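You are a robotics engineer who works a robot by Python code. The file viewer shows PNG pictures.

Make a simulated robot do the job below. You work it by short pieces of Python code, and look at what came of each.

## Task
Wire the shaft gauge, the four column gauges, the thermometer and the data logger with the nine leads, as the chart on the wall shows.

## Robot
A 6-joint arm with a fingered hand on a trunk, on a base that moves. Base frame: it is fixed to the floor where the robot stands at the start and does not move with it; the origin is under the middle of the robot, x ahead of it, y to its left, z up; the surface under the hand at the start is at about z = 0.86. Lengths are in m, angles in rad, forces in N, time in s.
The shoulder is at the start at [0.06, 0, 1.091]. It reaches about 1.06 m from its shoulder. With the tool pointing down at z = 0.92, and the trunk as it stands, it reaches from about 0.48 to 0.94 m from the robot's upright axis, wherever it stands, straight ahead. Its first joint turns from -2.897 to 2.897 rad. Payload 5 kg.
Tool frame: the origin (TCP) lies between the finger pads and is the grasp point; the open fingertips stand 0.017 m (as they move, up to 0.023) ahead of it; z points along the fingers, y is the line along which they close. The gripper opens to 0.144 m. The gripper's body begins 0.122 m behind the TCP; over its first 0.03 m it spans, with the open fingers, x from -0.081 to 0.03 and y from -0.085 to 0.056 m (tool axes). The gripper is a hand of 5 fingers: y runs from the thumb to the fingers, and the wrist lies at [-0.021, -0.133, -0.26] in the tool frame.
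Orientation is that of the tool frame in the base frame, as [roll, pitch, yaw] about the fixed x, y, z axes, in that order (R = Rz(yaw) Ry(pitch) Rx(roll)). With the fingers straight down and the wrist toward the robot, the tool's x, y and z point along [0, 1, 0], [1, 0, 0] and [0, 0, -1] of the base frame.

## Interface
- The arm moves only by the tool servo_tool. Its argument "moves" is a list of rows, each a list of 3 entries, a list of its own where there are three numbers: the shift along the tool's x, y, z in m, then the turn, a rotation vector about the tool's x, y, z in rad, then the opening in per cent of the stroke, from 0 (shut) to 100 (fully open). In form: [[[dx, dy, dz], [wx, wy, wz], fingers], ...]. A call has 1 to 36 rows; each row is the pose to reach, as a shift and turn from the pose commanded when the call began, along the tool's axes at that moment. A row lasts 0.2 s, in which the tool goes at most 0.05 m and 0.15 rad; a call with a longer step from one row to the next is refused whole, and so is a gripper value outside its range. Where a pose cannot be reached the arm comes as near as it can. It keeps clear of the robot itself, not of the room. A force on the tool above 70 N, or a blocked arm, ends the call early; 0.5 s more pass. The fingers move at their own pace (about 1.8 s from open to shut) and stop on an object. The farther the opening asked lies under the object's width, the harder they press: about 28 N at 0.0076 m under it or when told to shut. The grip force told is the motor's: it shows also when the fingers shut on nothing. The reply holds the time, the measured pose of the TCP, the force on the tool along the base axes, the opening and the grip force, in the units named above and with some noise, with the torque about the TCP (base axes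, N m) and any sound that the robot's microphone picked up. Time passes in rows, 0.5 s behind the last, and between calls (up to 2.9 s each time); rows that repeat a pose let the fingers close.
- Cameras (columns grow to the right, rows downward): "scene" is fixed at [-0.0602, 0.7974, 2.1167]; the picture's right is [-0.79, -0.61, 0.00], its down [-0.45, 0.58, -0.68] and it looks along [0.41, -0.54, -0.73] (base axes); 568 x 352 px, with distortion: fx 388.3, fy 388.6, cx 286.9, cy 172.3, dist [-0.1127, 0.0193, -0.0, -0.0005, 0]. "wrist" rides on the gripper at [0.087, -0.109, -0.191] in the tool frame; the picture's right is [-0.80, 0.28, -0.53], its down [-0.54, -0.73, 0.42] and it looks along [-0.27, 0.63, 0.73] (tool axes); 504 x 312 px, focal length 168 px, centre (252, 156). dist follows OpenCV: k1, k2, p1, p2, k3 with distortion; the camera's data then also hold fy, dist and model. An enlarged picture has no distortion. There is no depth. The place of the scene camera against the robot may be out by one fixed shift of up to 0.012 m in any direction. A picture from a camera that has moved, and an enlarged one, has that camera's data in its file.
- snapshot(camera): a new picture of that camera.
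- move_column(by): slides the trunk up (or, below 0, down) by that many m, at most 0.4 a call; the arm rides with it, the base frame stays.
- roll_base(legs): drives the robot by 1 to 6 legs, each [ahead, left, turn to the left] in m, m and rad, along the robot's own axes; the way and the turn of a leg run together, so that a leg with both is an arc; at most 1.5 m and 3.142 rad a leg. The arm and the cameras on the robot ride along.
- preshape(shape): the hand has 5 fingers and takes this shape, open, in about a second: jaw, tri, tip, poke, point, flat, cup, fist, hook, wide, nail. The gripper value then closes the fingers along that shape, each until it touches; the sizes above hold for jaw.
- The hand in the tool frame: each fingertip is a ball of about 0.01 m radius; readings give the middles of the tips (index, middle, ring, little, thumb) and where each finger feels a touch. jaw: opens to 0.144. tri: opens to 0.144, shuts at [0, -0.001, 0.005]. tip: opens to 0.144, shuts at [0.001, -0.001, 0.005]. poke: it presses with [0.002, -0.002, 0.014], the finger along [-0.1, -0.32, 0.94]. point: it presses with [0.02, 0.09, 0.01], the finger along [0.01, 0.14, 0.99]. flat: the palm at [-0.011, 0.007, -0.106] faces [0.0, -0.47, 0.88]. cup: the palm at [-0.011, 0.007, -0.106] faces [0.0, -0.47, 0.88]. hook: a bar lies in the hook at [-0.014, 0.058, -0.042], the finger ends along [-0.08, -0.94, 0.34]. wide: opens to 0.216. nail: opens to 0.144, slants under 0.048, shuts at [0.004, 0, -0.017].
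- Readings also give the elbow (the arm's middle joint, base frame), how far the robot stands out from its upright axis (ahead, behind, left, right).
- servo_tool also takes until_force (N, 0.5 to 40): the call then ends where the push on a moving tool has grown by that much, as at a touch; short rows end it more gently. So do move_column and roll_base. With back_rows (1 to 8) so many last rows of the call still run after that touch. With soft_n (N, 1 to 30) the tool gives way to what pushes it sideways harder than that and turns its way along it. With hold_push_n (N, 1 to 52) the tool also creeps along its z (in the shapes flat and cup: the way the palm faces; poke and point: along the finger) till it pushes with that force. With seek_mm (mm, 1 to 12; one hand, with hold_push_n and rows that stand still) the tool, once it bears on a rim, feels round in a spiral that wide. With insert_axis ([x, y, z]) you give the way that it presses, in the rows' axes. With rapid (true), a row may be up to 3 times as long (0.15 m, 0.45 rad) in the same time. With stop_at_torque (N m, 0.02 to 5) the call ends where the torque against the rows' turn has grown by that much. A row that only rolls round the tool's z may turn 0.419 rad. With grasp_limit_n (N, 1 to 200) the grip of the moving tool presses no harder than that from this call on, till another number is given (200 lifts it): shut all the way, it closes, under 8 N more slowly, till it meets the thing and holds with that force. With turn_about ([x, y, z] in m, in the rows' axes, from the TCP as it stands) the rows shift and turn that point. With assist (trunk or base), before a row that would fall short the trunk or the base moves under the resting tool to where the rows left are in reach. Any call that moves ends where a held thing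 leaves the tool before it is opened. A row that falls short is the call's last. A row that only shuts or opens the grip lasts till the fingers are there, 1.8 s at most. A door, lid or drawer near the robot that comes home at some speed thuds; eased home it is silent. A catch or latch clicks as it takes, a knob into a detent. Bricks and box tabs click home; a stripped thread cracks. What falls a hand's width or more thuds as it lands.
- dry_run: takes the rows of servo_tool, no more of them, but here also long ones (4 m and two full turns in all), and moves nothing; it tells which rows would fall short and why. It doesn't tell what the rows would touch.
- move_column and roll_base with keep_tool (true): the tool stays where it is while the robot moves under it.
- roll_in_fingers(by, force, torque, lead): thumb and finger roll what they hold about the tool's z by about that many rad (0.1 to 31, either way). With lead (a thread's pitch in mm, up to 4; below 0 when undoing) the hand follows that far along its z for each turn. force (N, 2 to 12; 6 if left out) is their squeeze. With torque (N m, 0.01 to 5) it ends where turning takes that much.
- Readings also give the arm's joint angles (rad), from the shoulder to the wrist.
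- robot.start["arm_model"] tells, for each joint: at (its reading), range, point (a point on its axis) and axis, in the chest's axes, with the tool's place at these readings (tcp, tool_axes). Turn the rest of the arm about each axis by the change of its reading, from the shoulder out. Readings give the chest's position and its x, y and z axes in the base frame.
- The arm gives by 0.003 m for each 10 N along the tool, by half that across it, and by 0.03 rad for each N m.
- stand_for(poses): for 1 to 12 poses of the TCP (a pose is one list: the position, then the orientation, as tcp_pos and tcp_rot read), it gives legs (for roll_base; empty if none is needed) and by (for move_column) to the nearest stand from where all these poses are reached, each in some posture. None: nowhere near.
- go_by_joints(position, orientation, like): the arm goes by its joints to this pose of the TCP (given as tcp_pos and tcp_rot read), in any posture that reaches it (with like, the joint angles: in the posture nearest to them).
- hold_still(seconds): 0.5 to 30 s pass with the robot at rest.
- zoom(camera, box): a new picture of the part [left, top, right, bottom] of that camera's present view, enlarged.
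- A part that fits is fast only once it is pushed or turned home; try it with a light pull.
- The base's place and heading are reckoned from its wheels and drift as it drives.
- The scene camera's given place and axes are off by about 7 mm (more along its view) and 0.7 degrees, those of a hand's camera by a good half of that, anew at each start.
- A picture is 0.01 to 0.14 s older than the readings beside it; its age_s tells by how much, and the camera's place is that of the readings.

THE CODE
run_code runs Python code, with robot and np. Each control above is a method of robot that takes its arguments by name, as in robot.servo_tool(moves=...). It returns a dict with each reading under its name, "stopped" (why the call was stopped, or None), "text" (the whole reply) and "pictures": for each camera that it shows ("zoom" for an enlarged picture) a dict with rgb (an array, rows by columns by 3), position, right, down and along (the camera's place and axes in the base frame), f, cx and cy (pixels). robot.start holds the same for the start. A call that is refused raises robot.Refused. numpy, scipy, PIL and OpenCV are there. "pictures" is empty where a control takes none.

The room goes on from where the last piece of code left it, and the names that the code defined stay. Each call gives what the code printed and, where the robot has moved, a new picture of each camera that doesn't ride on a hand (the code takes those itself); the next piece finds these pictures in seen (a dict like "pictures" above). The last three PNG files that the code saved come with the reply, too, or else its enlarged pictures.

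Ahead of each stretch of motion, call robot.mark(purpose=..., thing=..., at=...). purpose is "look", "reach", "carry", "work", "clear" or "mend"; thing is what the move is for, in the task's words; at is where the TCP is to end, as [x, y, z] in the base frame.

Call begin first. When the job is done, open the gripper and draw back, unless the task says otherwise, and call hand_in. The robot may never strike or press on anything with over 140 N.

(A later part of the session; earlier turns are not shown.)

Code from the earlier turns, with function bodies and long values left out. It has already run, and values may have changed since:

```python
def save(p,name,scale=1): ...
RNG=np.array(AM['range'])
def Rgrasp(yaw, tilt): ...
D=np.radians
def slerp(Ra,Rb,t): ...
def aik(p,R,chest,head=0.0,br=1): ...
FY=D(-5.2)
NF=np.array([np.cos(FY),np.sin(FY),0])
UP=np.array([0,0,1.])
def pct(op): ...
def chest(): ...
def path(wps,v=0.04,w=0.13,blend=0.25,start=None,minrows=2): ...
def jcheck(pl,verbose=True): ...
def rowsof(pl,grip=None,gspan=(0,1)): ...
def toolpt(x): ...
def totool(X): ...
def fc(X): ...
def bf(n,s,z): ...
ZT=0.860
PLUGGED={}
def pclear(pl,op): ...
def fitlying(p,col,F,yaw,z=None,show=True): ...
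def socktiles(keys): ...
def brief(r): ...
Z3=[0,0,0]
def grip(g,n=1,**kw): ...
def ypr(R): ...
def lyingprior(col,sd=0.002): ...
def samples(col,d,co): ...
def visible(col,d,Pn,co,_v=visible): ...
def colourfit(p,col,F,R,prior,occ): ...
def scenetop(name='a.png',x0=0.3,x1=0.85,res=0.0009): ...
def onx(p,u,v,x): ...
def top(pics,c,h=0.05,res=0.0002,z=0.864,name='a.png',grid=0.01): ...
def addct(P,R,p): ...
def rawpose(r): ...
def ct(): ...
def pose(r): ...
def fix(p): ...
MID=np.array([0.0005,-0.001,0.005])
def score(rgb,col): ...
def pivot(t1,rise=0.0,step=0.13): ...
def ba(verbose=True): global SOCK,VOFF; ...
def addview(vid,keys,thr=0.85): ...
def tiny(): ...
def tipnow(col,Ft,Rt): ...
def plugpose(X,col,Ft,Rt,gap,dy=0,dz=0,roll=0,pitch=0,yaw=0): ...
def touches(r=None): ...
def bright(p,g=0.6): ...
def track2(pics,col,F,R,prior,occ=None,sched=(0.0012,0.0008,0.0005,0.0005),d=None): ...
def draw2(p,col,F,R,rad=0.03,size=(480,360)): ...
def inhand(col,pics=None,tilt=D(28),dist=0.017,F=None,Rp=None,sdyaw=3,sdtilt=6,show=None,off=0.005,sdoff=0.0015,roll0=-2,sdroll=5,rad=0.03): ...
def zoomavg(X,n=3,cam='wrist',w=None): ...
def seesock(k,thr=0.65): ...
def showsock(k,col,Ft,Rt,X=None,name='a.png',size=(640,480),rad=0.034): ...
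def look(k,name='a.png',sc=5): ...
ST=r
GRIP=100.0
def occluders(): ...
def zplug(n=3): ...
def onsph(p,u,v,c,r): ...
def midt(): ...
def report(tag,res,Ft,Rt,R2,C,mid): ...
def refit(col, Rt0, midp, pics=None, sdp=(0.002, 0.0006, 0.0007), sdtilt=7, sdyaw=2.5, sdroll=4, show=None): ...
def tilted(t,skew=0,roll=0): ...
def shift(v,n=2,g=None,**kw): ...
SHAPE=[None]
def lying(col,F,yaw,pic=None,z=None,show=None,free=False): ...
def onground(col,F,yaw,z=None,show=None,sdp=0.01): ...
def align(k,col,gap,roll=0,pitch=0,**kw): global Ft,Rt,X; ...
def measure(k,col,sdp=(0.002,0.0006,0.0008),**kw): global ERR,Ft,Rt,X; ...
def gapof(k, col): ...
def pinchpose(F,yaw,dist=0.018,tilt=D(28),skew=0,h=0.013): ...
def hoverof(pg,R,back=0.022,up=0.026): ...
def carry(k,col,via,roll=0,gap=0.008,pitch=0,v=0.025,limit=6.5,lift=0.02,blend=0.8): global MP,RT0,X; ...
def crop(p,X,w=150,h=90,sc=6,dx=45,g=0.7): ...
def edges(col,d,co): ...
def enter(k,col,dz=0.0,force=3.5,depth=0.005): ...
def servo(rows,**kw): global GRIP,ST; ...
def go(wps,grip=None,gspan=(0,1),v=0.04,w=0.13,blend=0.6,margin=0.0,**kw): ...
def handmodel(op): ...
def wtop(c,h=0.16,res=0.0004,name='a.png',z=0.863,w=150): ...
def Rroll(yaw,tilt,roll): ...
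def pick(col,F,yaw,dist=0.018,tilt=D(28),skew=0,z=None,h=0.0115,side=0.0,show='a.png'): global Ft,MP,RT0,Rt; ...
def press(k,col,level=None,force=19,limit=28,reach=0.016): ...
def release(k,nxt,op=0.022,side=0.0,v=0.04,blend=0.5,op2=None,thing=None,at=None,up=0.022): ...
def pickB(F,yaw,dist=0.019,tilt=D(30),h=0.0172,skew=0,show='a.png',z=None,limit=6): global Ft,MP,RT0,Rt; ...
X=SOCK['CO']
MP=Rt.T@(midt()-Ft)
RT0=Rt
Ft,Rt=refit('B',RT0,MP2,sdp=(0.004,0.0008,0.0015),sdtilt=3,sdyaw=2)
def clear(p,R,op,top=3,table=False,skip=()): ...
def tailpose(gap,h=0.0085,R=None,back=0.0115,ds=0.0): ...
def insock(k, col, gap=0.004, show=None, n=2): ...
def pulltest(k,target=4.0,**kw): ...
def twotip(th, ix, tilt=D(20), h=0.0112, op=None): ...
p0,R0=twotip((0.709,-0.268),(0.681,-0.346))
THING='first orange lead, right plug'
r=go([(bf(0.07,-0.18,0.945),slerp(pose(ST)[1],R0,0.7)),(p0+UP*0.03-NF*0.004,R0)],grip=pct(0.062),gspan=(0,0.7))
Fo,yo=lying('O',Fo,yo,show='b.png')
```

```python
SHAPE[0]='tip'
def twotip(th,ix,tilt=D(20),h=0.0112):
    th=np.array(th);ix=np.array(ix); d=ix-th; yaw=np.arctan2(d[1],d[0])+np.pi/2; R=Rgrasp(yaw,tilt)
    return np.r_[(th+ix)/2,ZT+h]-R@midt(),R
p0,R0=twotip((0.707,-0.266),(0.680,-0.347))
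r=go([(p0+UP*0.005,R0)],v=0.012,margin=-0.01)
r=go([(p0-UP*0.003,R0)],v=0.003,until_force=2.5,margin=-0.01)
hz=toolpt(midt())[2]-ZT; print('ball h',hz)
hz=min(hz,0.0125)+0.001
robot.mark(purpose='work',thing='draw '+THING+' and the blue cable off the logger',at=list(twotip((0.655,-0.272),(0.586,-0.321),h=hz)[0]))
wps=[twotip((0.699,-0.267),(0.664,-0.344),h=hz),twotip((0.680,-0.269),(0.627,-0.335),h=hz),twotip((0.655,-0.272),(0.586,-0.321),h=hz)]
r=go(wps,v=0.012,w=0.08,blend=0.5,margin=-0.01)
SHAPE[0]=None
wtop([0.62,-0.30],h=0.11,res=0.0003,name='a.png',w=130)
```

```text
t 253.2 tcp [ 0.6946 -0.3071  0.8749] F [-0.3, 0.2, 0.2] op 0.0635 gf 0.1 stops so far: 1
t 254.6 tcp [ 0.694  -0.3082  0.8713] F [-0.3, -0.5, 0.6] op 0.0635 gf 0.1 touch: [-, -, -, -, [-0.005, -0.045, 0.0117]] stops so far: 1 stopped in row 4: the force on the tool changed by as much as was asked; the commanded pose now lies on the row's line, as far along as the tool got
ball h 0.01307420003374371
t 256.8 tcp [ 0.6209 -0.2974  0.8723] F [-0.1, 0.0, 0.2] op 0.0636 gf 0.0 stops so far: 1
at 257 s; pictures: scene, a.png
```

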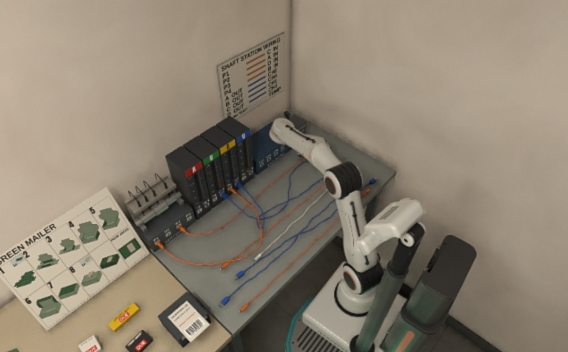

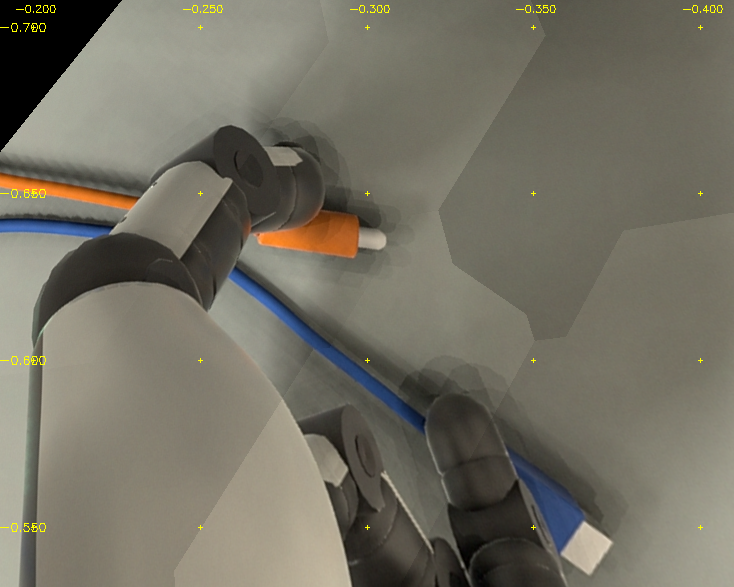

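```python
SHAPE[0]='tip'
wps=[twotip((0.659,-0.272),(0.578,-0.298),tilt=D(25),h=hz),twotip((0.660,-0.277),(0.575,-0.272),tilt=D(30),h=hz)]
pl=path(wps,v=0.012,w=0.08,blend=0.5); print(pclear(pl,0.063),jcheck(pl))
r=go(wps,v=0.012,w=0.08,blend=0.5,margin=-0.0)
SHAPE[0]=None
Fo,yo=lying('O',np.array([0.637,-0.297,0.866]),D(-93),show='b.png')
wtop([0.60,-0.31],h=0.11,res=0.0003,name='a.png',w=130)
```

```text
rows 11 ok True dq [0.01 0.04 0.   0.06 0.04 0.09 0.04] min [ 0.35  0.43  0.    1.07 -1.52  1.69  1.92] max [ 0.4   0.72  0.    1.47 -1.25  2.39  2.11]
((0.0241, 'cols', 63), 6) True
t 259.5 tcp [ 0.6181 -0.2751  0.8725] F [-0.5, 0.4, 1.1] op 0.0636 gf 0.1 stops so far: 1
lying [ 0.6376 -0.2925  0.866 ] yaw -100.4 nsz [ 0.0905 -0.3011  0.866 ] med 0.00020
 fit [ 0.6377 -0.2924  0.866 ] [-100.4    0.     0. ] nsz [ 0.0903 -0.3009  0.866 ] n 19 -40
at 260 s; pictures: scene, b.png, a.png
```

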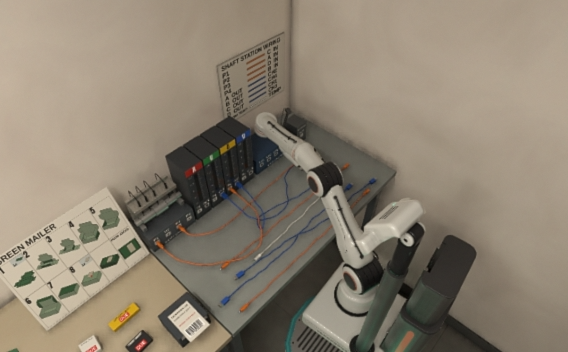

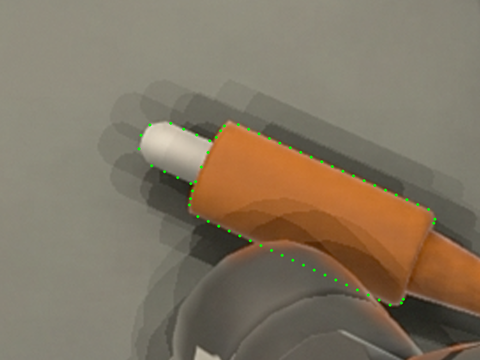

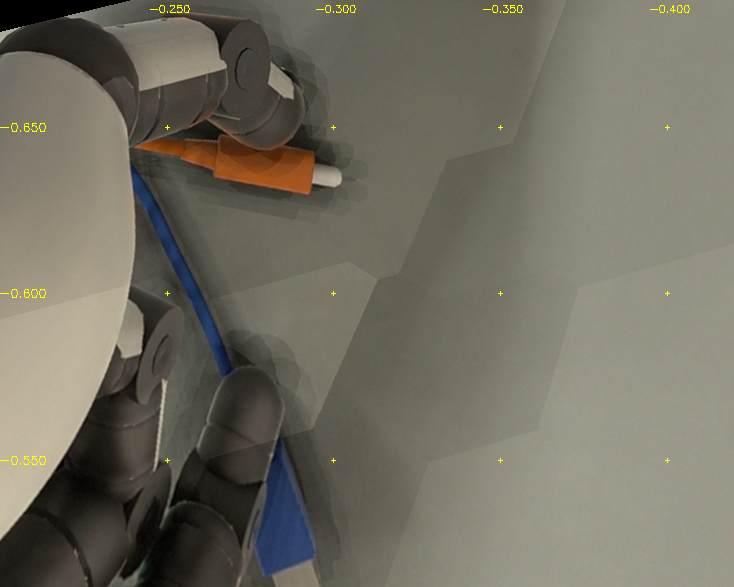

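```python
pg,Rg=pinchpose(Fo,yo,dist=0.0175,tilt=D(32),skew=D(5),h=0.0115)
print(pg,clear(pg,Rg,0.021),aik(pg,Rg,chest()))
robot.mark(purpose='reach',thing=THING,at=list(pg))
P,R=pose(ST)
pl=path([(P+UP*0.007+[0.003,0,0],R),(pg+UP*0.014,Rg)],v=0.008,w=0.05,blend=0.4); print(len(pl),jcheck(pl))
rows=rowsof(pl,pct(0.021),(0.15,0.9)); r=servo(rows)
print(r['fingertips'][0],r['fingertips'][4],toolpt(midt())[2]-ZT)
Fo,yo=lying('O',Fo,yo,show='b.png')
def pick(col,F,yaw,dist=0.018,tilt=D(28),skew=0,z=None,h=0.0115,side=0.0,show='a.png'):
    global Ft,Rt,MP,RT0
    pg,R=pinchpose(F,yaw,dist,tilt,skew,h); pg=pg+R[:,1]*side; print('clear',clear(pg,R,ST['opening'],2))
    wps=[(pg+UP*0.017,R)] if (pose(ST)[0]-pg)[2]>0.02 else []
    r=go(wps+[(pg+UP*0.006,R)],v=0.012,blend=0.3)
    r=go([(pg-UP*0.003,R)],v=0.003,until_force=3); print(' z',pose(ST)[0][2],pg[2])
    r=grip(0,3,grasp_limit_n=5,hold_push_n=3); print(' z',pose(ST)[0][2],r['fingertips'][0],r['fingertips'][4])
    Ft,Rt,MP=onground(col,F,yaw+skew*0.5,z=z,show=show); RT0=Rt
pick('O',Fo,yo,dist=0.0175,tilt=D(32),skew=D(5))
```

```text
[ 0.6388 -0.2814  0.8557] [(0.0032, 'logger', 60), (0.0318, 'cols', 63), (0.036, 'thermo', 19)] [ 0.3421  0.8378  0.      0.9339 -1.5926  2.4656  2.0789]
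rows 6 ok True dq [0.   0.03 0.   0.04 0.03 0.03 0.02] min [ 0.34  0.72  0.    0.91 -1.64  2.39  2.02] max [ 0.35  0.83  0.    1.07 -1.52  2.52  2.1 ]
6 True
t 261.2 tcp [ 0.6382 -0.2812  0.8692] F [-0.7, -1.4, -0.1] op 0.0282 gf 0.0 stops so far: 1
[0.0027, 0.0224, -0.0163] [0.0031, -0.0255, -0.0182] 0.025367323884487925
lying [ 0.6374 -0.2923  0.866 ] yaw -100.6 nsz [ 0.0907 -0.3008  0.866 ] med 0.00026
 fit [ 0.6374 -0.2921  0.866 ] [-100.5    0.     0. ] nsz [ 0.0907 -0.3007  0.866 ] n 16 -37
clear [(0.0033, 'logger', 60), (0.0318, 'cols', 63)]
t 262.4 tcp [ 0.6387 -0.2815  0.8616] F [-0.9, -0.1, 0.3] op 0.0216 gf 0.1 stops so far: 1
t 264.0 tcp [ 0.639  -0.2804  0.856 ] F [0.1, -0.2, 1.1] op 0.0216 gf 0.1 touch: [[-0.0031, 0.0145, -0.0072], -, -, -, -] stops so far: 1 stopped in row 5: the force on the tool changed by as much as was asked; the commanded pose now lies on the row's line, as far along as the tool got
 z 0.8559765003588993 0.8556630341918724
t 265.9 tcp [ 0.6388 -0.2823  0.8549] F [0.5, 0.5, 3.3] op 0.0053 gf 4.7 mean force: [0.71, 0.12, 3.33] touch: [[0.004, 0.0039, -0.013], -, -, -, [-0.0008, -0.012, -0.0117]] stops so far: 1
 z 0.8548541080777521 [0.0053, 0.0116, -0.0155] [0.0028, -0.0153, -0.0182]
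ground n11 [-22, -22] pinch [-0.0162  0.0017  0.0053] tilt 31.8 skew 2.4 roll -0.3 ypr [-98.3   0.1  -0. ]
at 266 s; pictures: scene, b.png, a.png
```

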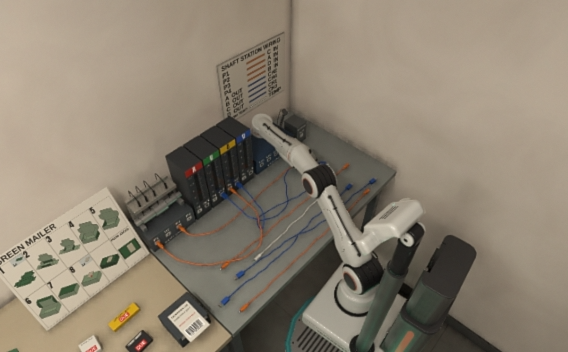

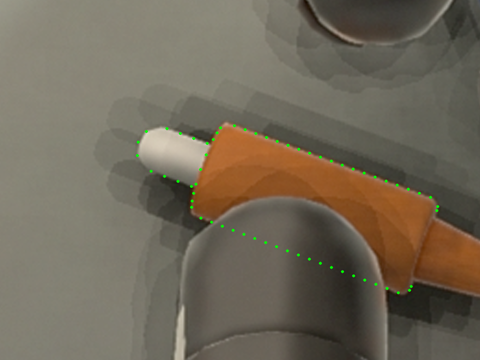

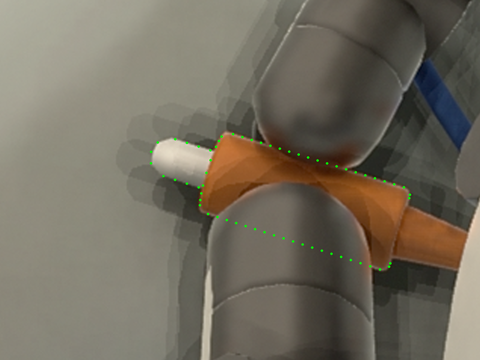

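```python
ROLL=D(13)
carry('DI','O',via=[((0.135,-0.265,0.895),0.35),((0.19,-0.15,0.925),0.8),((0.175,-0.03,0.925),1.0),((0.10,0.015,0.908),1.0)],roll=ROLL,limit=14,gap=0.009)
MP=MP+[0,0,0.003]
measure('DI','O',sdp=(0.002,0.0006,0.0014),sdyaw=4)
showsock('DI','O',Ft,Rt,X)
p=robot.snapshot(camera='wrist')['pictures']['wrist']; save(bright(p,0.8),'b.png',2)
```

```text
at home [(0.0021, 'CO', 17), (0.0035, 'cols', 4), (0.0145, 'logger', 9)]
path ((0.0038, 'cols', 63), 3) 27
t 272.3 tcp [0.7234 0.0285 0.892 ] F [0.0, -0.1, 0.9] op 0.0026 gf 6.0 touch: [[0.003, 0.0042, -0.0114], -, -, -, [0.0021, -0.0069, -0.0125]] stops so far: 1
refit n11 [-19, -18, -18, -18] pinch [-0.0158  0.0023  0.0079] tilt 29.1 skew -1.5 roll -0.4 ypr [-1.4  3.1 12.9]
socket DI seen 0.94 off (n,s) [-0.8 -0.9]
tip-sock [11.7  4.6 -3.9]
at 272 s; pictures: scene, a.png, b.png
```

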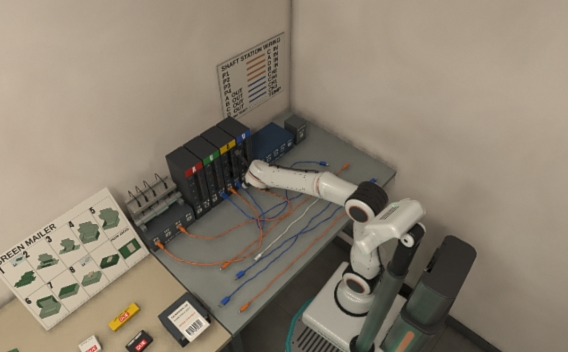

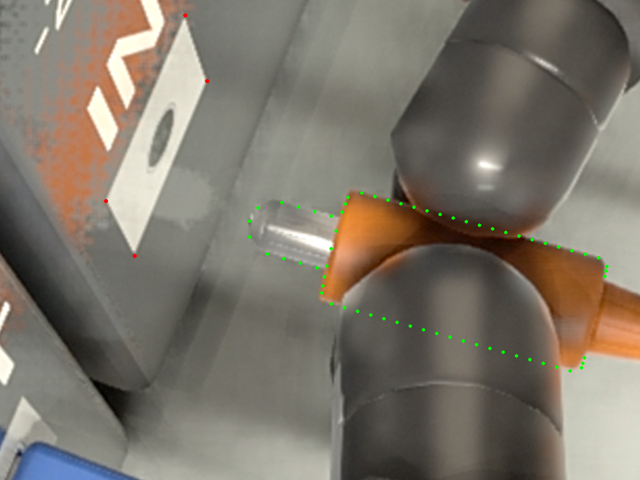

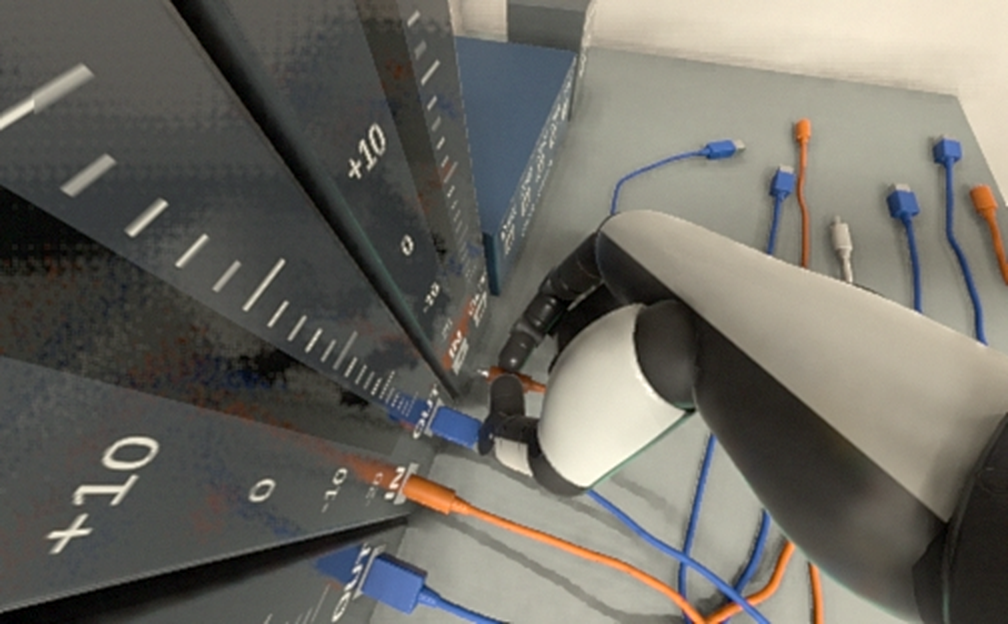

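```python
RT0=Rt; MP=Rt.T@(midt()-Ft)
align('DI','O',0.004,roll=ROLL)
print(clear(pose(ST)[0]+NF*0.014,pose(ST)[1],0.003,4))
if np.abs(ERR[1:]).max()<0.0018:
    enter('DI','O',dz=-0.0004,force=4.5); measure('DI','O')
showsock('DI','O',Ft,Rt,X)
```

```text
t 273.4 tcp [0.7303 0.0239 0.897 ] F [0.6, 0.1, -0.7] op 0.0026 gf 6.1 touch: [[0.0029, 0.0039, -0.0113], -, -, -, [0.0019, -0.0066, -0.0122]] stops so far: 1
refit n12 [-20, -20, -20, -20] pinch [-0.0157  0.0024  0.0082] tilt 27.3 skew -2.3 roll -0.3 ypr [-4.4  1.7 13.1]
socket DI seen 0.89 off (n,s) [-0.5 -0.7]
tip-sock [ 3.7 -0.7  0.5]
[(0.0052, 'cols', 0), (0.0056, 'CO', 17), (0.0176, 'logger', 9), (0.0315, 'CI', 19)]
t 275.5 tcp [0.7384 0.023  0.8969] F [-3.5, -0.6, -0.5] op 0.0027 gf 14.1 touch: [[0.0021, 0.0039, -0.0095], -, -, -, [0.0026, -0.0069, -0.0093]] stops so far: 1
depth by hand 0.0045
refit n11 [-19, -19, -19, -19] pinch [-0.0155  0.0023  0.0079] tilt 31.9 skew -1.3 roll -0.4 ypr [-4.3 -2.9 13.1]
socket not seen 0.636840283870697
tip-sock [-3.8 -1.1 -2.3]
at 276 s; pictures: scene, a.png
```

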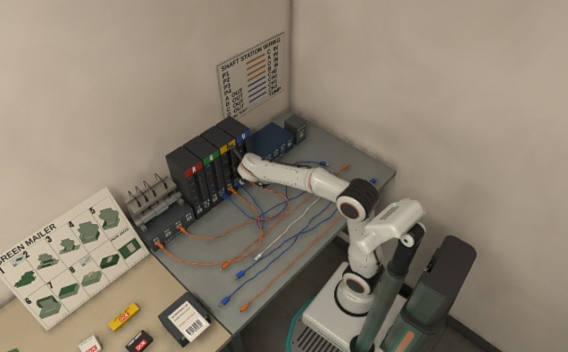

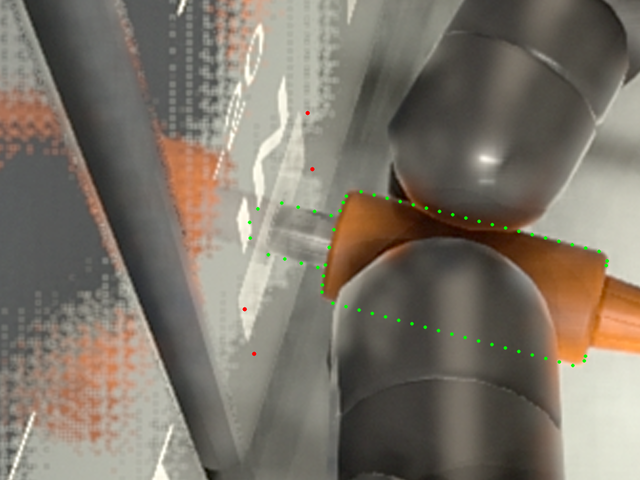

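```python
ok=press('DI','O',-UP*0.001,force=18,reach=0.014)
print('snap',ok)
if ok: pulltest('DI')
Fs,Rs=insock('DI','O',gap=0.0,show='b.png')
S=scenetop('a.png')
```

```text
t 276.5 tcp [0.7388 0.0224 0.8963] F [-3.6, -0.5, 1.5] op 0.0013 gf 28.2 touch: [[0.0032, 0.0053, -0.0079], -, -, -, [0.0022, -0.0069, -0.0085]] stops so far: 1
t 278.9 tcp [0.7478 0.0224 0.8957] F [-20.2, 3.9, 0.3] op 0.0015 gf 27.5 touch: [[0.002, 0.0041, -0.0083], -, -, -, [0.0012, -0.0055, -0.0094]] heard: snap stops so far: 1
torque [0.0, -0.14, -0.05] adv 0.0090
snap True
t 280.1 tcp [0.7459 0.0233 0.8953] F [8.0, -0.7, -1.6] op 0.0005 gf 27.6 touch: [[0.004, 0.0038, -0.0079], -, -, -, [0.0025, -0.0066, -0.0094]] stops so far: 1
pull 8.0 N, tool back 0.0019
in socket: front nsz-sock [-1.5 -0.9 -0.3] ypr [-6.   2.3  0. ] -19 9 | finger mid in plug [-0.0142  0.0004  0.0062]
at 280 s; pictures: scene, b.png, a.png
```

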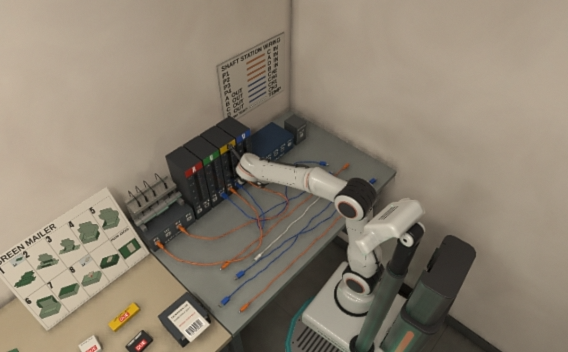

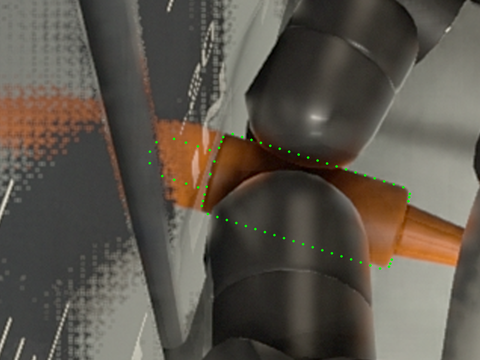

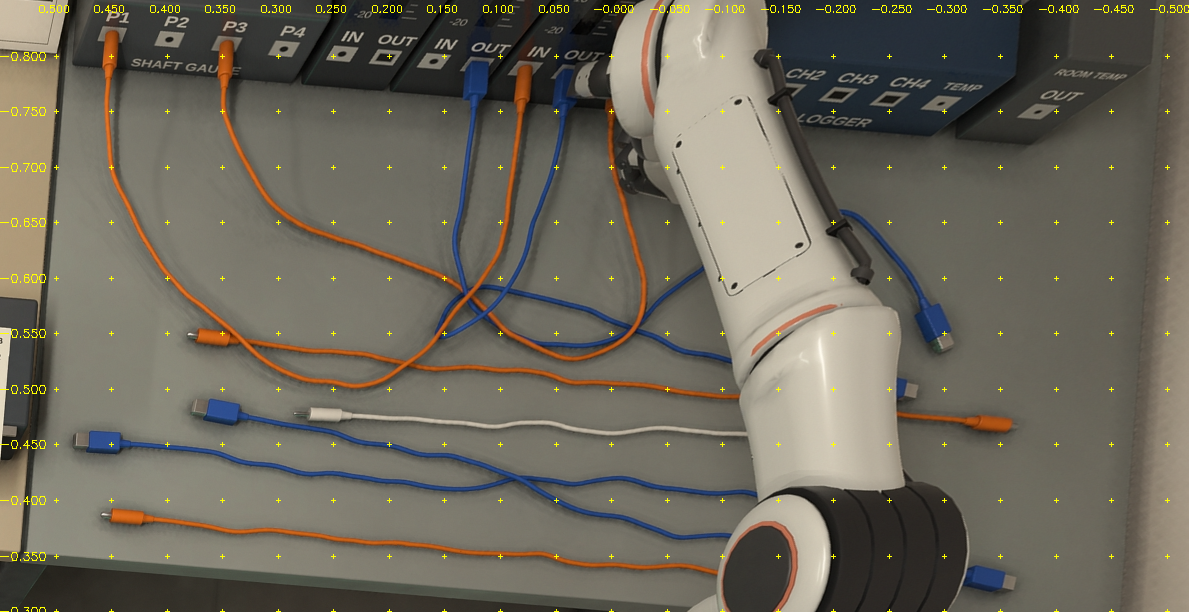

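```python
PLUGGED['DI']='O'
F=np.array([0.499,-0.267,0.866]); yaw=D(-98)
pg,Rg=pinchpose(F,yaw,dist=0.02,tilt=D(31),h=0.0172); print(clear(pg,Rg,0.024),aik(pg,Rg,chest()))
r=release('DI',[(bf(0.085,-0.005,0.955),Rgrasp(FY-D(5),D(29)))],op=0.018)
THING='second blue lead, right plug'
robot.mark(purpose='reach',thing=THING,at=list(pg))
r=go([(bf(0.19,-0.14,0.945),Rgrasp(D(-55),D(30))),(hoverof(pg,Rg),Rg)],grip=pct(0.024),margin=0.01)
F,yaw=lying('B',F,yaw,show='a.png')
wtop([0.52,-0.28],h=0.09,res=0.0003,name='b.png',w=120)
```

```text
[(0.0614, 'cols', 63), (0.0879, 'logger', 63), (0.1502, 'thermo', 64)] [ 0.3932  0.4149  0.      1.5887 -1.3244  2.1309  2.4277]
t 282.2 tcp [0.6632 0.0026 0.956 ] F [-0.3, -0.2, -0.2] op 0.0188 gf 0.1 stops so far: 1
t 285.6 tcp [ 0.5093 -0.2345  0.887 ] F [0.5, 0.9, -0.3] op 0.0240 gf 0.0 stops so far: 1
lying [ 0.4969 -0.2611  0.866 ] yaw -102.4 nsz [ 0.2332 -0.2814  0.866 ] med 0.00044
 fit [ 0.4961 -0.2614  0.866 ] [-102.5    0.1   -0. ] nsz [ 0.234  -0.2818  0.866 ] n 25 -38
at 286 s; pictures: scene, a.png, b.png
```

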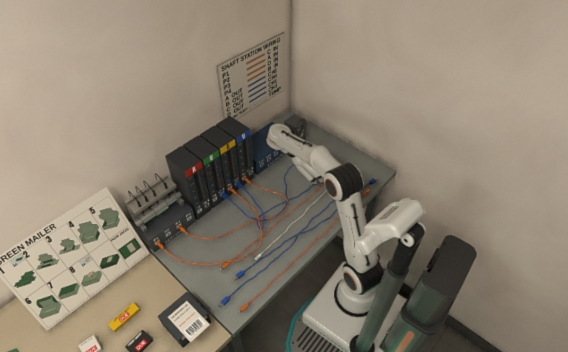

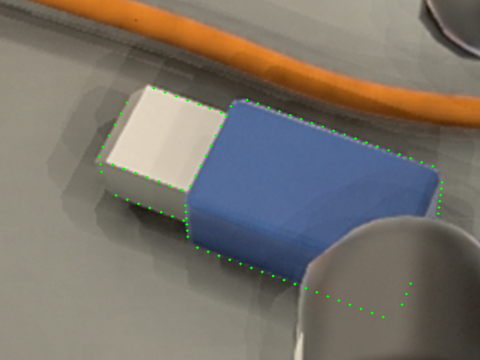

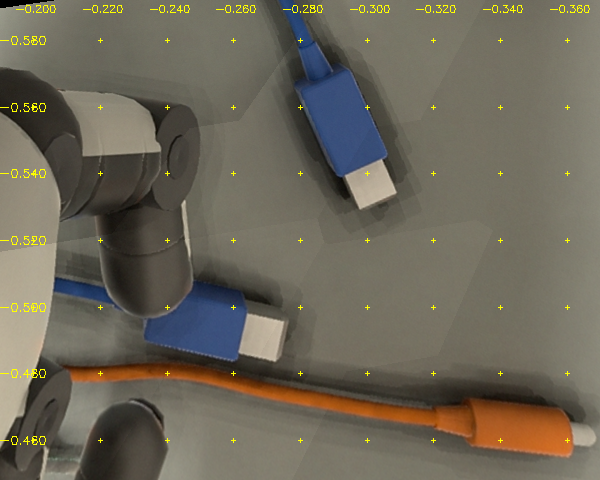

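```python
def pickB(F,yaw,dist=0.02,tilt=D(30),h=0.0172,skew=0,show='a.png',z=None,limit=8,op=None,side=0.0):
    global Ft,Rt,MP,RT0
    pg,R=pinchpose(F,yaw,dist,tilt,skew,h); pg=pg+R[:,1]*side; print('clear',clear(pg,R,ST['opening'],2))
    r=go([(pg+UP*0.012,R),(pg,R)],v=0.011,blend=0.3,grip=None if op is None else pct(op),gspan=(0,0.4))
    print('at',(pose(ST)[0]-pg).round(4))
    r=grip(0,1,grasp_limit_n=limit); print(r['fingertips'][0],r['fingertips'][4],'ball h',(toolpt(midt())[2]-ZT).round(4))
    Ft,Rt,MP=onground('B',F,yaw,z=z,show=show); RT0=Rt
pickB(F,yaw,tilt=D(31),skew=D(1.5),op=0.018)
```

```text
clear [(0.0595, 'cols', 63), (0.0849, 'logger', 63)]
t 287.0 tcp [ 0.4975 -0.2479  0.8611] F [0.4, 0.1, -0.5] op 0.0177 gf 0.1 stops so far: 1
at [-0.0003 -0.0003 -0.0002]
t 288.1 tcp [ 0.4982 -0.2476  0.8623] F [-0.1, 1.1, 2.3] op 0.0094 gf 3.4 mean force: [-0.02, 0.01, 0.2] touch: [[-0.0017, 0.0067, -0.0084], -, -, -, [-0.0016, -0.0092, -0.0084]] stops so far: 1
[0.0047, 0.0136, -0.016] [0.0027, -0.0172, -0.0174] ball h 0.0186
ground n18 [-28, -16] pinch [-0.0195  0.003   0.0125] tilt 30.7 skew -0.9 roll -0.1 ypr [-99.9   0.1   0. ]
at 288 s; pictures: scene, a.png
```

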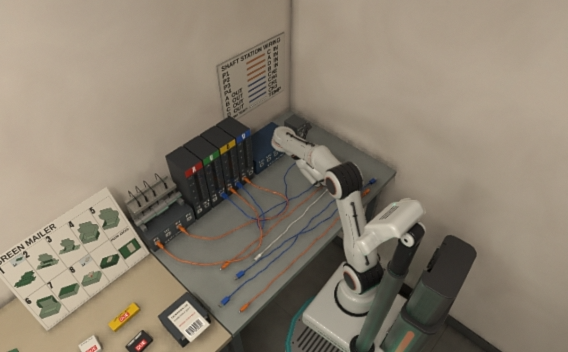

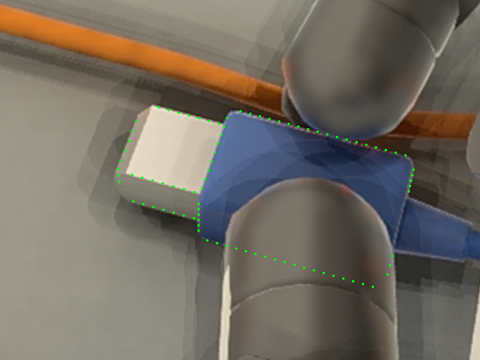

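```python
MP=MP+[0,0,0.0008]; Ft=Ft-Rt@np.array([0,0,0.0008])
carry('CH1','B',via=[((0.205,-0.225,0.905),0.35),((0.155,-0.135,0.92),0.8),((0.09,-0.088,0.91),1.0)],limit=16,gap=0.009)
measure('CH1','B',sdp=(0.002,0.0006,0.0012),sdyaw=5)
showsock('CH1','B',Ft,Rt,X)
p=robot.snapshot(camera='wrist')['pictures']['wrist']; save(bright(p,0.8),'b.png',2)
```

```text
at home [(0.0076, 'logger', 0), (0.0111, 'cols', 18), (0.0383, 'DI', 19)]
path ((0.0316, 'logger', 0), 20) 21
t 292.7 tcp [ 0.7096 -0.0773  0.9001] F [-0.2, -0.2, 0.3] op 0.0074 gf 7.7 touch: [[0.0, 0.0082, -0.0096], -, -, -, [-0.0022, -0.0082, -0.0066]] stops so far: 1
refit n19 [-32, -32, -32, -32, -31, -16] pinch [-0.0194  0.0034  0.0133] tilt 27.9 skew -1.7 roll 4.4 ypr [-4.1  2.4  4. ]
socket CH1 seen 0.85 off (n,s) [-1.9 -1.9]
tip-sock [10.5  3.3 -1.2]
at 293 s; pictures: scene, a.png, b.png
```

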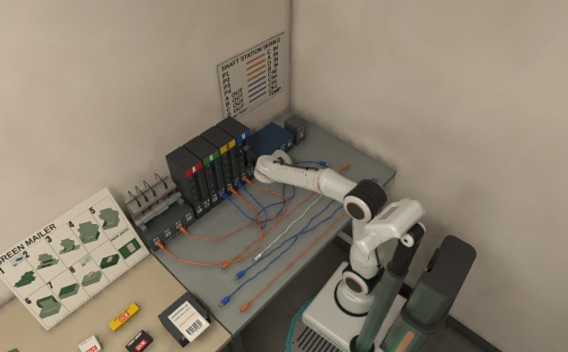

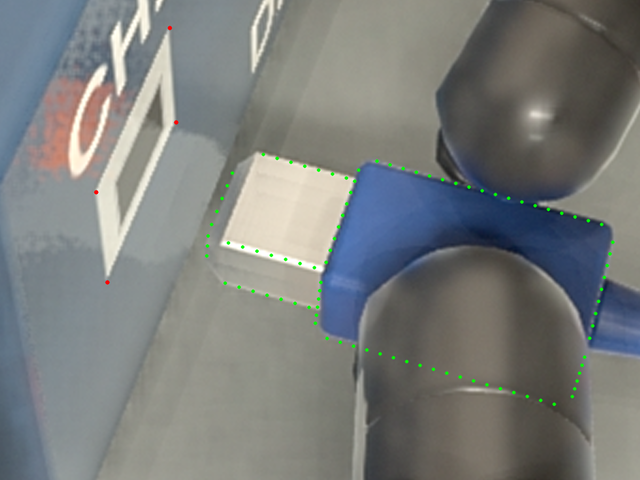

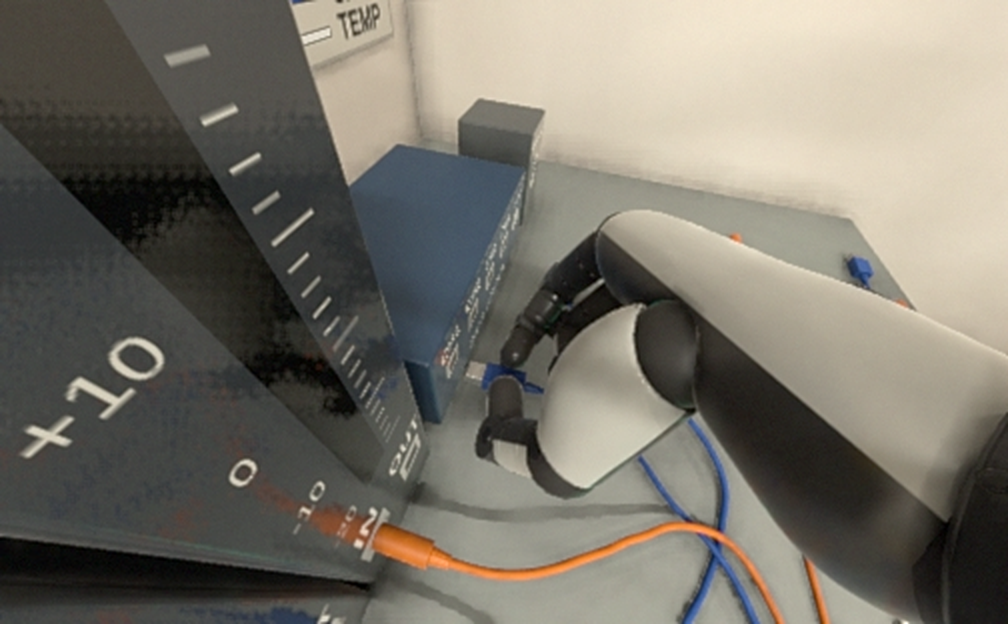

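```python
MP=Rt.T@(midt()-Ft); RT0=Rt
align('CH1','B',0.004)
if np.abs(ERR[1:]).max()<0.0018:
    enter('CH1','B',depth=0.0115,force=6,dz=-0.0003); measure('CH1','B',sdp=(0.003,0.0006,0.001))
showsock('CH1','B',Ft,Rt,X)
```

```text
t 293.8 tcp [ 0.7153 -0.081   0.903 ] F [-0.5, 0.8, -0.4] op 0.0073 gf 7.5 touch: [[-0.0001, 0.0076, -0.0095], -, -, -, [-0.0019, -0.008, -0.0069]] stops so far: 1
refit n19 [-33, -33, -32, -32, -31, -30] pinch [-0.0197  0.0037  0.0133] tilt 28.1 skew -1.4 roll 5.1 ypr [-4.7  0.3  0.9]
socket CH1 seen 0.77 off (n,s) [-2.  -1.1]
tip-sock [ 4.7 -0.9  0.3]
t 296.9 tcp [ 0.728  -0.0814  0.9015] F [0.2, -0.5, -0.4] op 0.0071 gf 15.5 touch: [[-0.0009, 0.0085, -0.007], -, -, -, [-0.003, -0.0085, -0.0074]] stops so far: 1 stopped in row 13: the force on the tool changed by as much as was asked; the commanded pose now lies on the row's line, as far along as the tool got
depth by hand 0.0081
refit n18 [-27, -26, -26, -25, -25, -16] pinch [-0.0183  0.0039  0.014 ] tilt 28.1 skew -0.9 roll 5.3 ypr [-5.2  0.4  1.3]
socket not seen 0
tip-sock [-7.3 -1.1 -1.4]
at 297 s; pictures: scene, a.png
```

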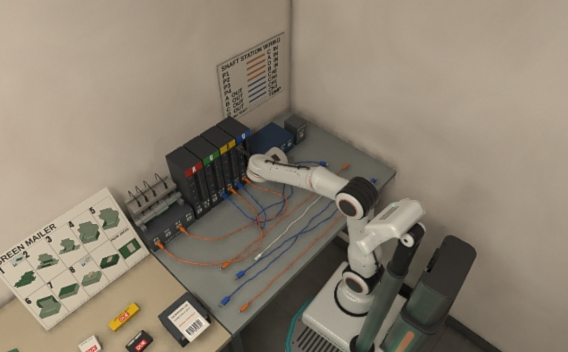

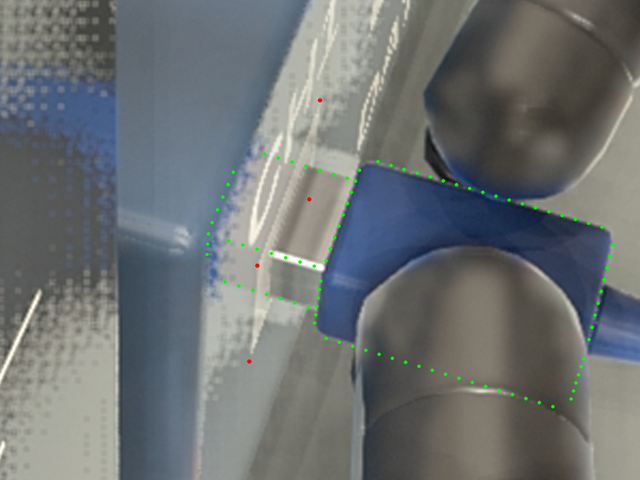

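```python
def totail(k,gap,h=0.009,back=0.0125,op=0.014,Rn=None):
    P,R=pose(ST); Rn=R if Rn is None else Rn
    pt,_=tailpose(gap,h=h,back=back,R=Rn)
    print('clear open',clear(P,R,op,2),clear(pt,Rn,op,2),'home',clear(pt+NF*(gap+0.006),Rn,0.004,2))
    robot.mark(purpose='work',thing='push '+THING+' home in '+k+' by its rear shoulder',at=list(pt+NF*(gap+0.004)))
    f=-np.array(ST['force'])@NF; P1=P-NF*max(f,0)*0.0004
    pl=[(P1,R,0),(P1,R,0)]+path([(pt+UP*0.004+NF*0.008,Rn),(pt,Rn)],start=(P1,R),v=0.009,blend=0.4)
    rows=rowsof(pl)
    for row in rows: row[2]=pct(op)
    return servo(rows)
def tailpush(k,limit=16,force=24,reach=0.021):
    r=grip(0,1,grasp_limit_n=limit); P,R=pose(ST)
    r=go([(P+NF*reach,R)],v=0.003,until_force=force,margin=-0.03); print(r['torque'],'adv %.4f'%((pose(ST)[0]-P)@NF)); return 'snap' in r['text']
totail('CH1',0.013+ERR[0])
Fs,Rs=insock('CH1','B',gap=0.004,show='b.png')
```

```text
clear open [(0.0125, 'logger', 15), (0.0151, 'cols', 18)] [(0.0343, 'logger', 15), (0.0371, 'cols', 18)] home [(0.0227, 'logger', 0), (0.0262, 'cols', 19)]
t 299.3 tcp [ 0.7061 -0.0829  0.8993] F [0.6, 0.2, -0.2] op 0.0150 gf 0.0 stops so far: 1
in socket: front nsz-sock [ 3.5 -2.6 -1.1] ypr [-3.3  4.   0. ] -32 26 | finger mid in plug [-0.0399  0.0021  0.0134]
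at 299 s; pictures: scene, b.png
```

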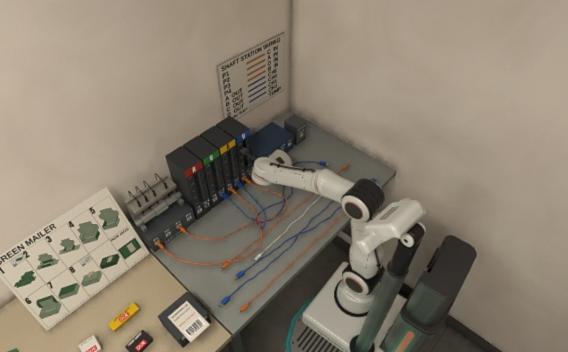

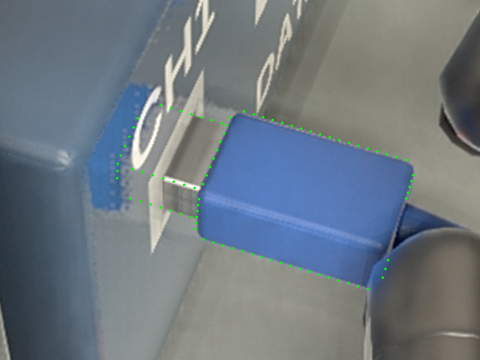

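```python
def tailpush(k,limit=16,force=24,reach=0.021,pre=np.zeros(3)):
    P,R=pose(ST); d=[float(x) for x in R.T@pre]
    r=servo([[d,Z3,GRIP],[d,Z3,0.0]] if np.linalg.norm(pre)>0 else [[Z3,Z3,0.0]],grasp_limit_n=limit); P,R=pose(ST)
    r=go([(P+NF*reach,R)],v=0.003,until_force=force,margin=-0.03); print(r['torque'],'adv %.4f'%((pose(ST)[0]-P)@NF)); return 'snap' in r['text']
ok=tailpush('CH1',pre=-UP*0.003)
print('snap',ok)
Fs,Rs=insock('CH1','B',gap=0.0,show='a.png')
if ok:
    pulltest('CH1',grasp_limit_n=24)
    Fs,Rs=insock('CH1','B',gap=0.0,show='b.png')
```

```text
t 300.8 tcp [ 0.7059 -0.0817  0.8973] F [-2.0, 1.8, 0.4] op 0.0041 gf 15.6 touch: [[0.0036, 0.0041, -0.007], -, -, -, [0.0101, -0.0077, -0.007]] stops so far: 1
t 302.9 tcp [ 0.7104 -0.0816  0.8966] F [-6.3, 4.2, 1.3] op 0.0026 gf 15.5 touch: [[0.0052, 0.0046, -0.0057], -, -, -, [0.0091, -0.0072, -0.0073]] heard: snap stops so far: 1 stopped in row 8: the force on the tool changed by as much as was asked; the commanded pose now lies on the row's line, as far along as the tool got
[-0.07, -0.12, 0.09] adv 0.0045
snap True
in socket: front nsz-sock [-1.2 -2.1 -0.9] ypr [-0.4  2.4 -2.7] -16 24 | finger mid in plug [-0.04    0.0057  0.0108]
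t 304.5 tcp [ 0.7072 -0.0832  0.8967] F [0.0, -0.6, 1.4] op 0.0000 gf 24.3 stops so far: 1 stopped in row 4: the held thing left the tool; the commanded pose is now the measured one
t 305.3 tcp [ 0.7052 -0.0828  0.8967] F [0.6, 0.0, 0.6] op 0.0000 gf 23.9 stops so far: 1
pull 0.6 N, tool back 0.0051
in socket: front nsz-sock [-2.  -2.3 -0.9] ypr [-2.3  4.5 -4.9] -18 25 | finger mid in plug [-0.0454  0.0033  0.0144]
at 305 s; pictures: scene, a.png, b.png
```

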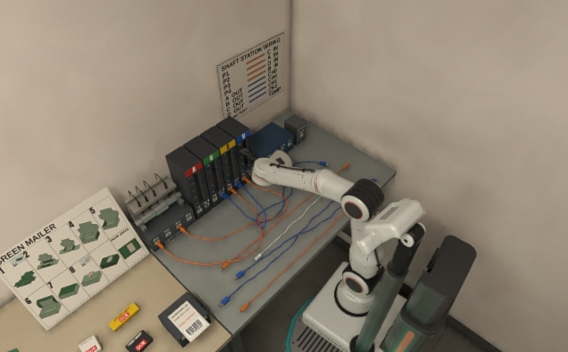

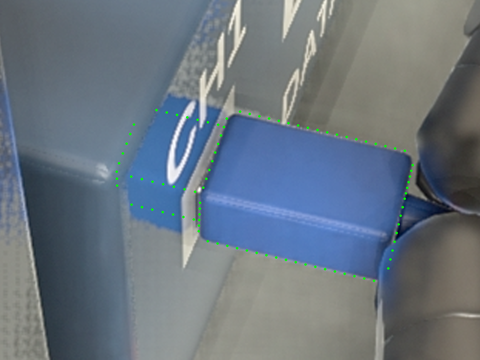

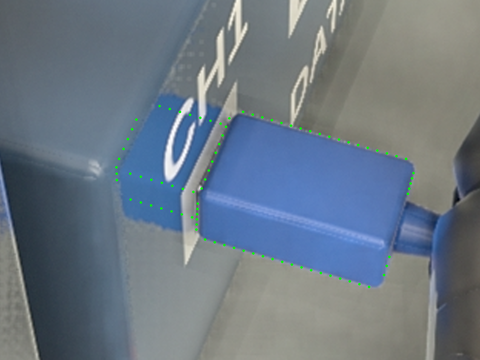

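```python
P,R=pose(ST)
tgt=Fs+Rs@np.array([-0.028-0.0065,0.0025,0.0095])-R@np.array([0.0035,-0.0015,-0.0163])
print(fc(tgt)-fc(P))
d=R.T@(tgt-P)
r=servo([[Z3,Z3,pct(0.014)],[list(d*0.3),Z3,pct(0.014)],[list(d*0.7),Z3,pct(0.014)],[list(d),Z3,pct(0.014)],[list(d),Z3,0.0]],grasp_limit_n=22)
Fs,Rs=insock('CH1','B',gap=0.0,show='a.png')
pulltest('CH1',target=3)
Fs,Rs=insock('CH1','B',gap=0.0,show='b.png')
```

```text
[-0.0118  0.0004 -0.0015]
t 308.1 tcp [ 0.7169 -0.0834  0.8953] F [-0.7, 0.3, 0.2] op 0.0086 gf 14.9 touch: [[0.006, 0.0073, -0.0105], -, -, -, [0.0043, -0.0089, -0.0075]] stops so far: 1
in socket: front nsz-sock [-1.7 -2.6 -0.8] ypr [-2.5  3.  -3. ] -17 19 | finger mid in plug [-0.0344  0.0039  0.0092]
t 309.4 tcp [ 0.7136 -0.0831  0.8953] F [0.3, -0.1, -0.3] op 0.0054 gf 10.3 touch: [[0.0076, 0.0066, -0.0057], -, -, -, [0.0062, -0.0088, -0.006]] stops so far: 1
t 310.3 tcp [ 0.7117 -0.0827  0.8952] F [1.2, -0.6, 1.6] op 0.0055 gf 10.9 touch: [[0.0089, 0.0072, -0.0063], -, -, -, [0.0075, -0.009, -0.0079]] stops so far: 1
pull 1.2 N, tool back 0.0052
in socket: front nsz-sock [-1.4 -2.6 -1. ] ypr [-0.4  5.1 -2.7] -27 26 | finger mid in plug [-0.0382  0.0046  0.0104]
at 310 s; pictures: scene, a.png, b.png
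```

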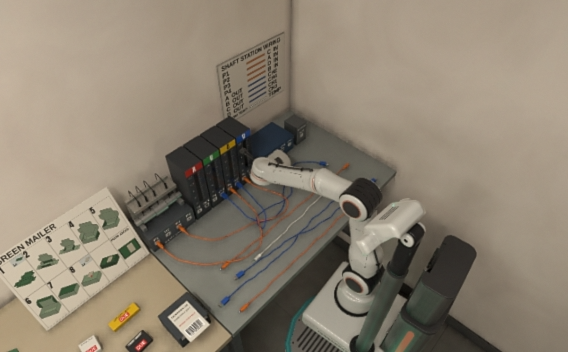

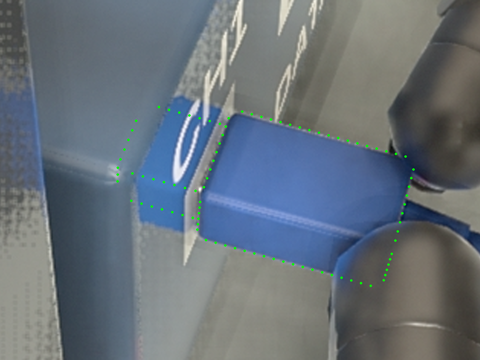

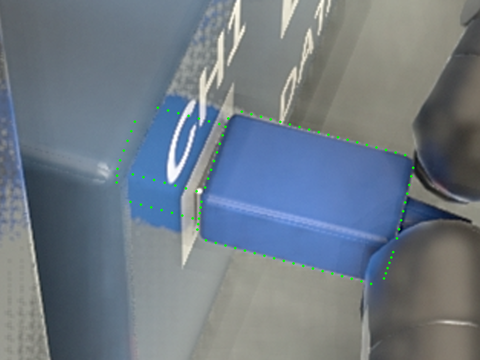

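```python
PLUGGED['CH1']='B'
S=scenetop('a.png')
F=np.array([0.5415,-0.298,0.866]); yaw=D(-153)
for y in (-100,-110,-120,-130,-140,-153):
  for t in (30,22):
    pg,Rg=pinchpose(F,yaw,dist=0.018,tilt=D(t),skew=D(y)-yaw,h=0.0172); q=aik(pg,Rg,chest()); print(y,t,clear(pg,Rg,0.03,2),q)
print(RNG)
```

```text
-100 30 [(0.0529, 'logger', 62), (0.0737, 'cols', 63)] [ 0.4304  0.637   0.      1.2412 -1.4312  2.2998  2.2414]
-100 22 [(0.0675, 'logger', 61), (0.0816, 'thermo', 61)] [ 0.4734  0.652   0.      1.1729 -1.391   2.3661  2.0772]
-110 30 [(0.0449, 'logger', 61), (0.0675, 'thermo', 62)] [ 0.4578  0.7338  0.      1.0837 -1.5391  2.5427  2.1572]
-110 22 [(0.0594, 'logger', 61), (0.0634, 'thermo', 61)] [ 0.5004  0.7392  0.      1.0308 -1.4983  2.5998  2.0093]
-120 30 [(0.0372, 'logger', 61), (0.046, 'thermo', 62)] [ 0.4899  0.8345  0.      0.9147 -1.8056  2.9259  1.9184]
-120 22 [(0.0471, 'thermo', 61), (0.0538, 'logger', 61)] [ 0.5314  0.8279  0.      0.8824 -1.7728  2.9857  1.7772]
-130 30 [(0.0266, 'thermo', 61), (0.0325, 'logger', 61)] None
-130 22 [(0.0346, 'thermo', 61), (0.0506, 'logger', 61)] None
-140 30 [(0.0121, 'thermo', 61), (0.0301, 'logger', 61)] None
-140 22 [(0.028, 'thermo', 61), (0.0502, 'logger', 60)] None
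-153 30 [(0.0069, 'thermo', 61), (0.0319, 'logger', 59)] None
-153 22 [(0.0288, 'thermo', 61), (0.0514, 'logger', 59)] None
[[-2.8623  2.8623]
 [-1.4661  2.0595]
 [ 0.      0.    ]
 [ 0.0349  2.5656]
 [-2.8623  2.8623]
 [-2.8623  2.8623]
 [-3.002   3.002 ]]
at 310 s; pictures: a.png
```

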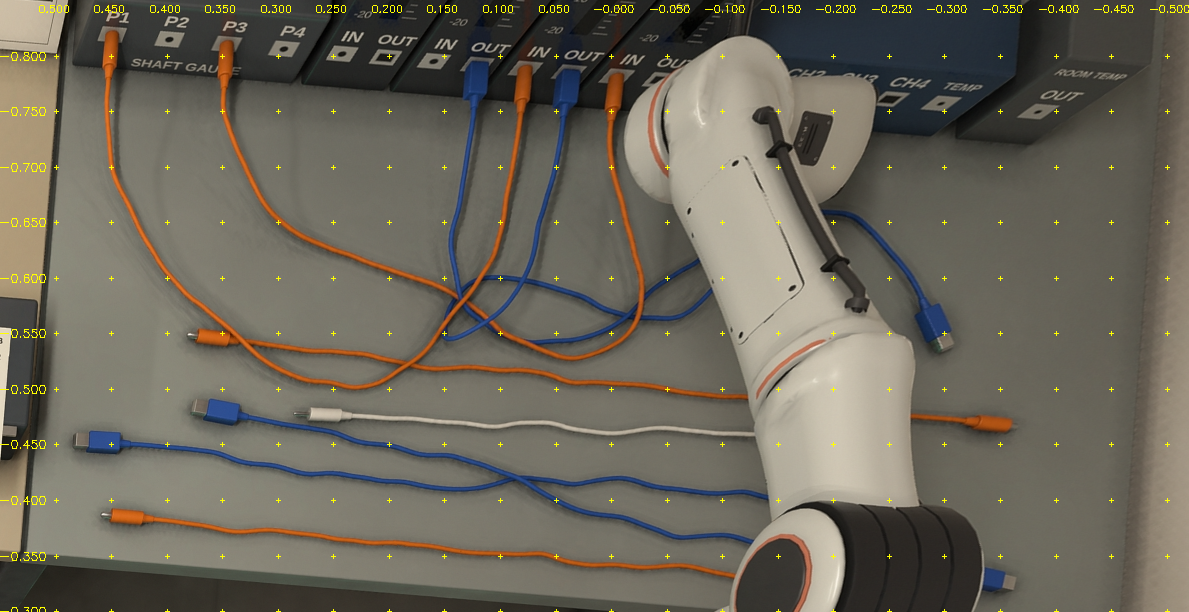

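```python
HY=D(-113)
pg,Rg=pinchpose(F,yaw,dist=0.014,tilt=D(30),skew=HY-yaw,h=0.016)
r=release('CH1',[(bf(0.09,-0.11,0.945),Rgrasp(FY-D(12),D(29)))],op=0.016,up=0.02)
THING='first blue lead, right plug'
robot.mark(purpose='reach',thing=THING,at=list(pg))
r=go([(bf(0.17,-0.23,0.935),Rgrasp(D(-65),D(30))),(hoverof(pg,Rg,back=0.012,up=0.024),Rg)],grip=pct(0.038),margin=0.01)
F,yaw=lying('B',F,yaw,show='a.png')
print(r['fingertips'][0],r['fingertips'][4])
wtop([0.56,-0.28],h=0.09,res=0.0003,name='b.png',w=120)
```

```text
t 313.2 tcp [ 0.6543 -0.1019  0.945 ] F [1.0, -0.1, -0.4] op 0.0164 gf 0.0 stops so far: 1
t 316.6 tcp [ 0.5582 -0.2888  0.8836] F [-0.3, -0.2, 0.2] op 0.0374 gf 0.0 stops so far: 1
lying [ 0.5432 -0.2954  0.866 ] yaw -158.8 nsz [ 0.1843 -0.3117  0.866 ] med 0.00043
 fit [ 0.5429 -0.296   0.866 ] [-156.5   -0.    -0.1] nsz [ 0.1846 -0.3124  0.866 ] n 24 -38
[0.0032, 0.0288, -0.0167] [0.0015, -0.0313, -0.0184]
at 317 s; pictures: scene, a.png, b.png
```

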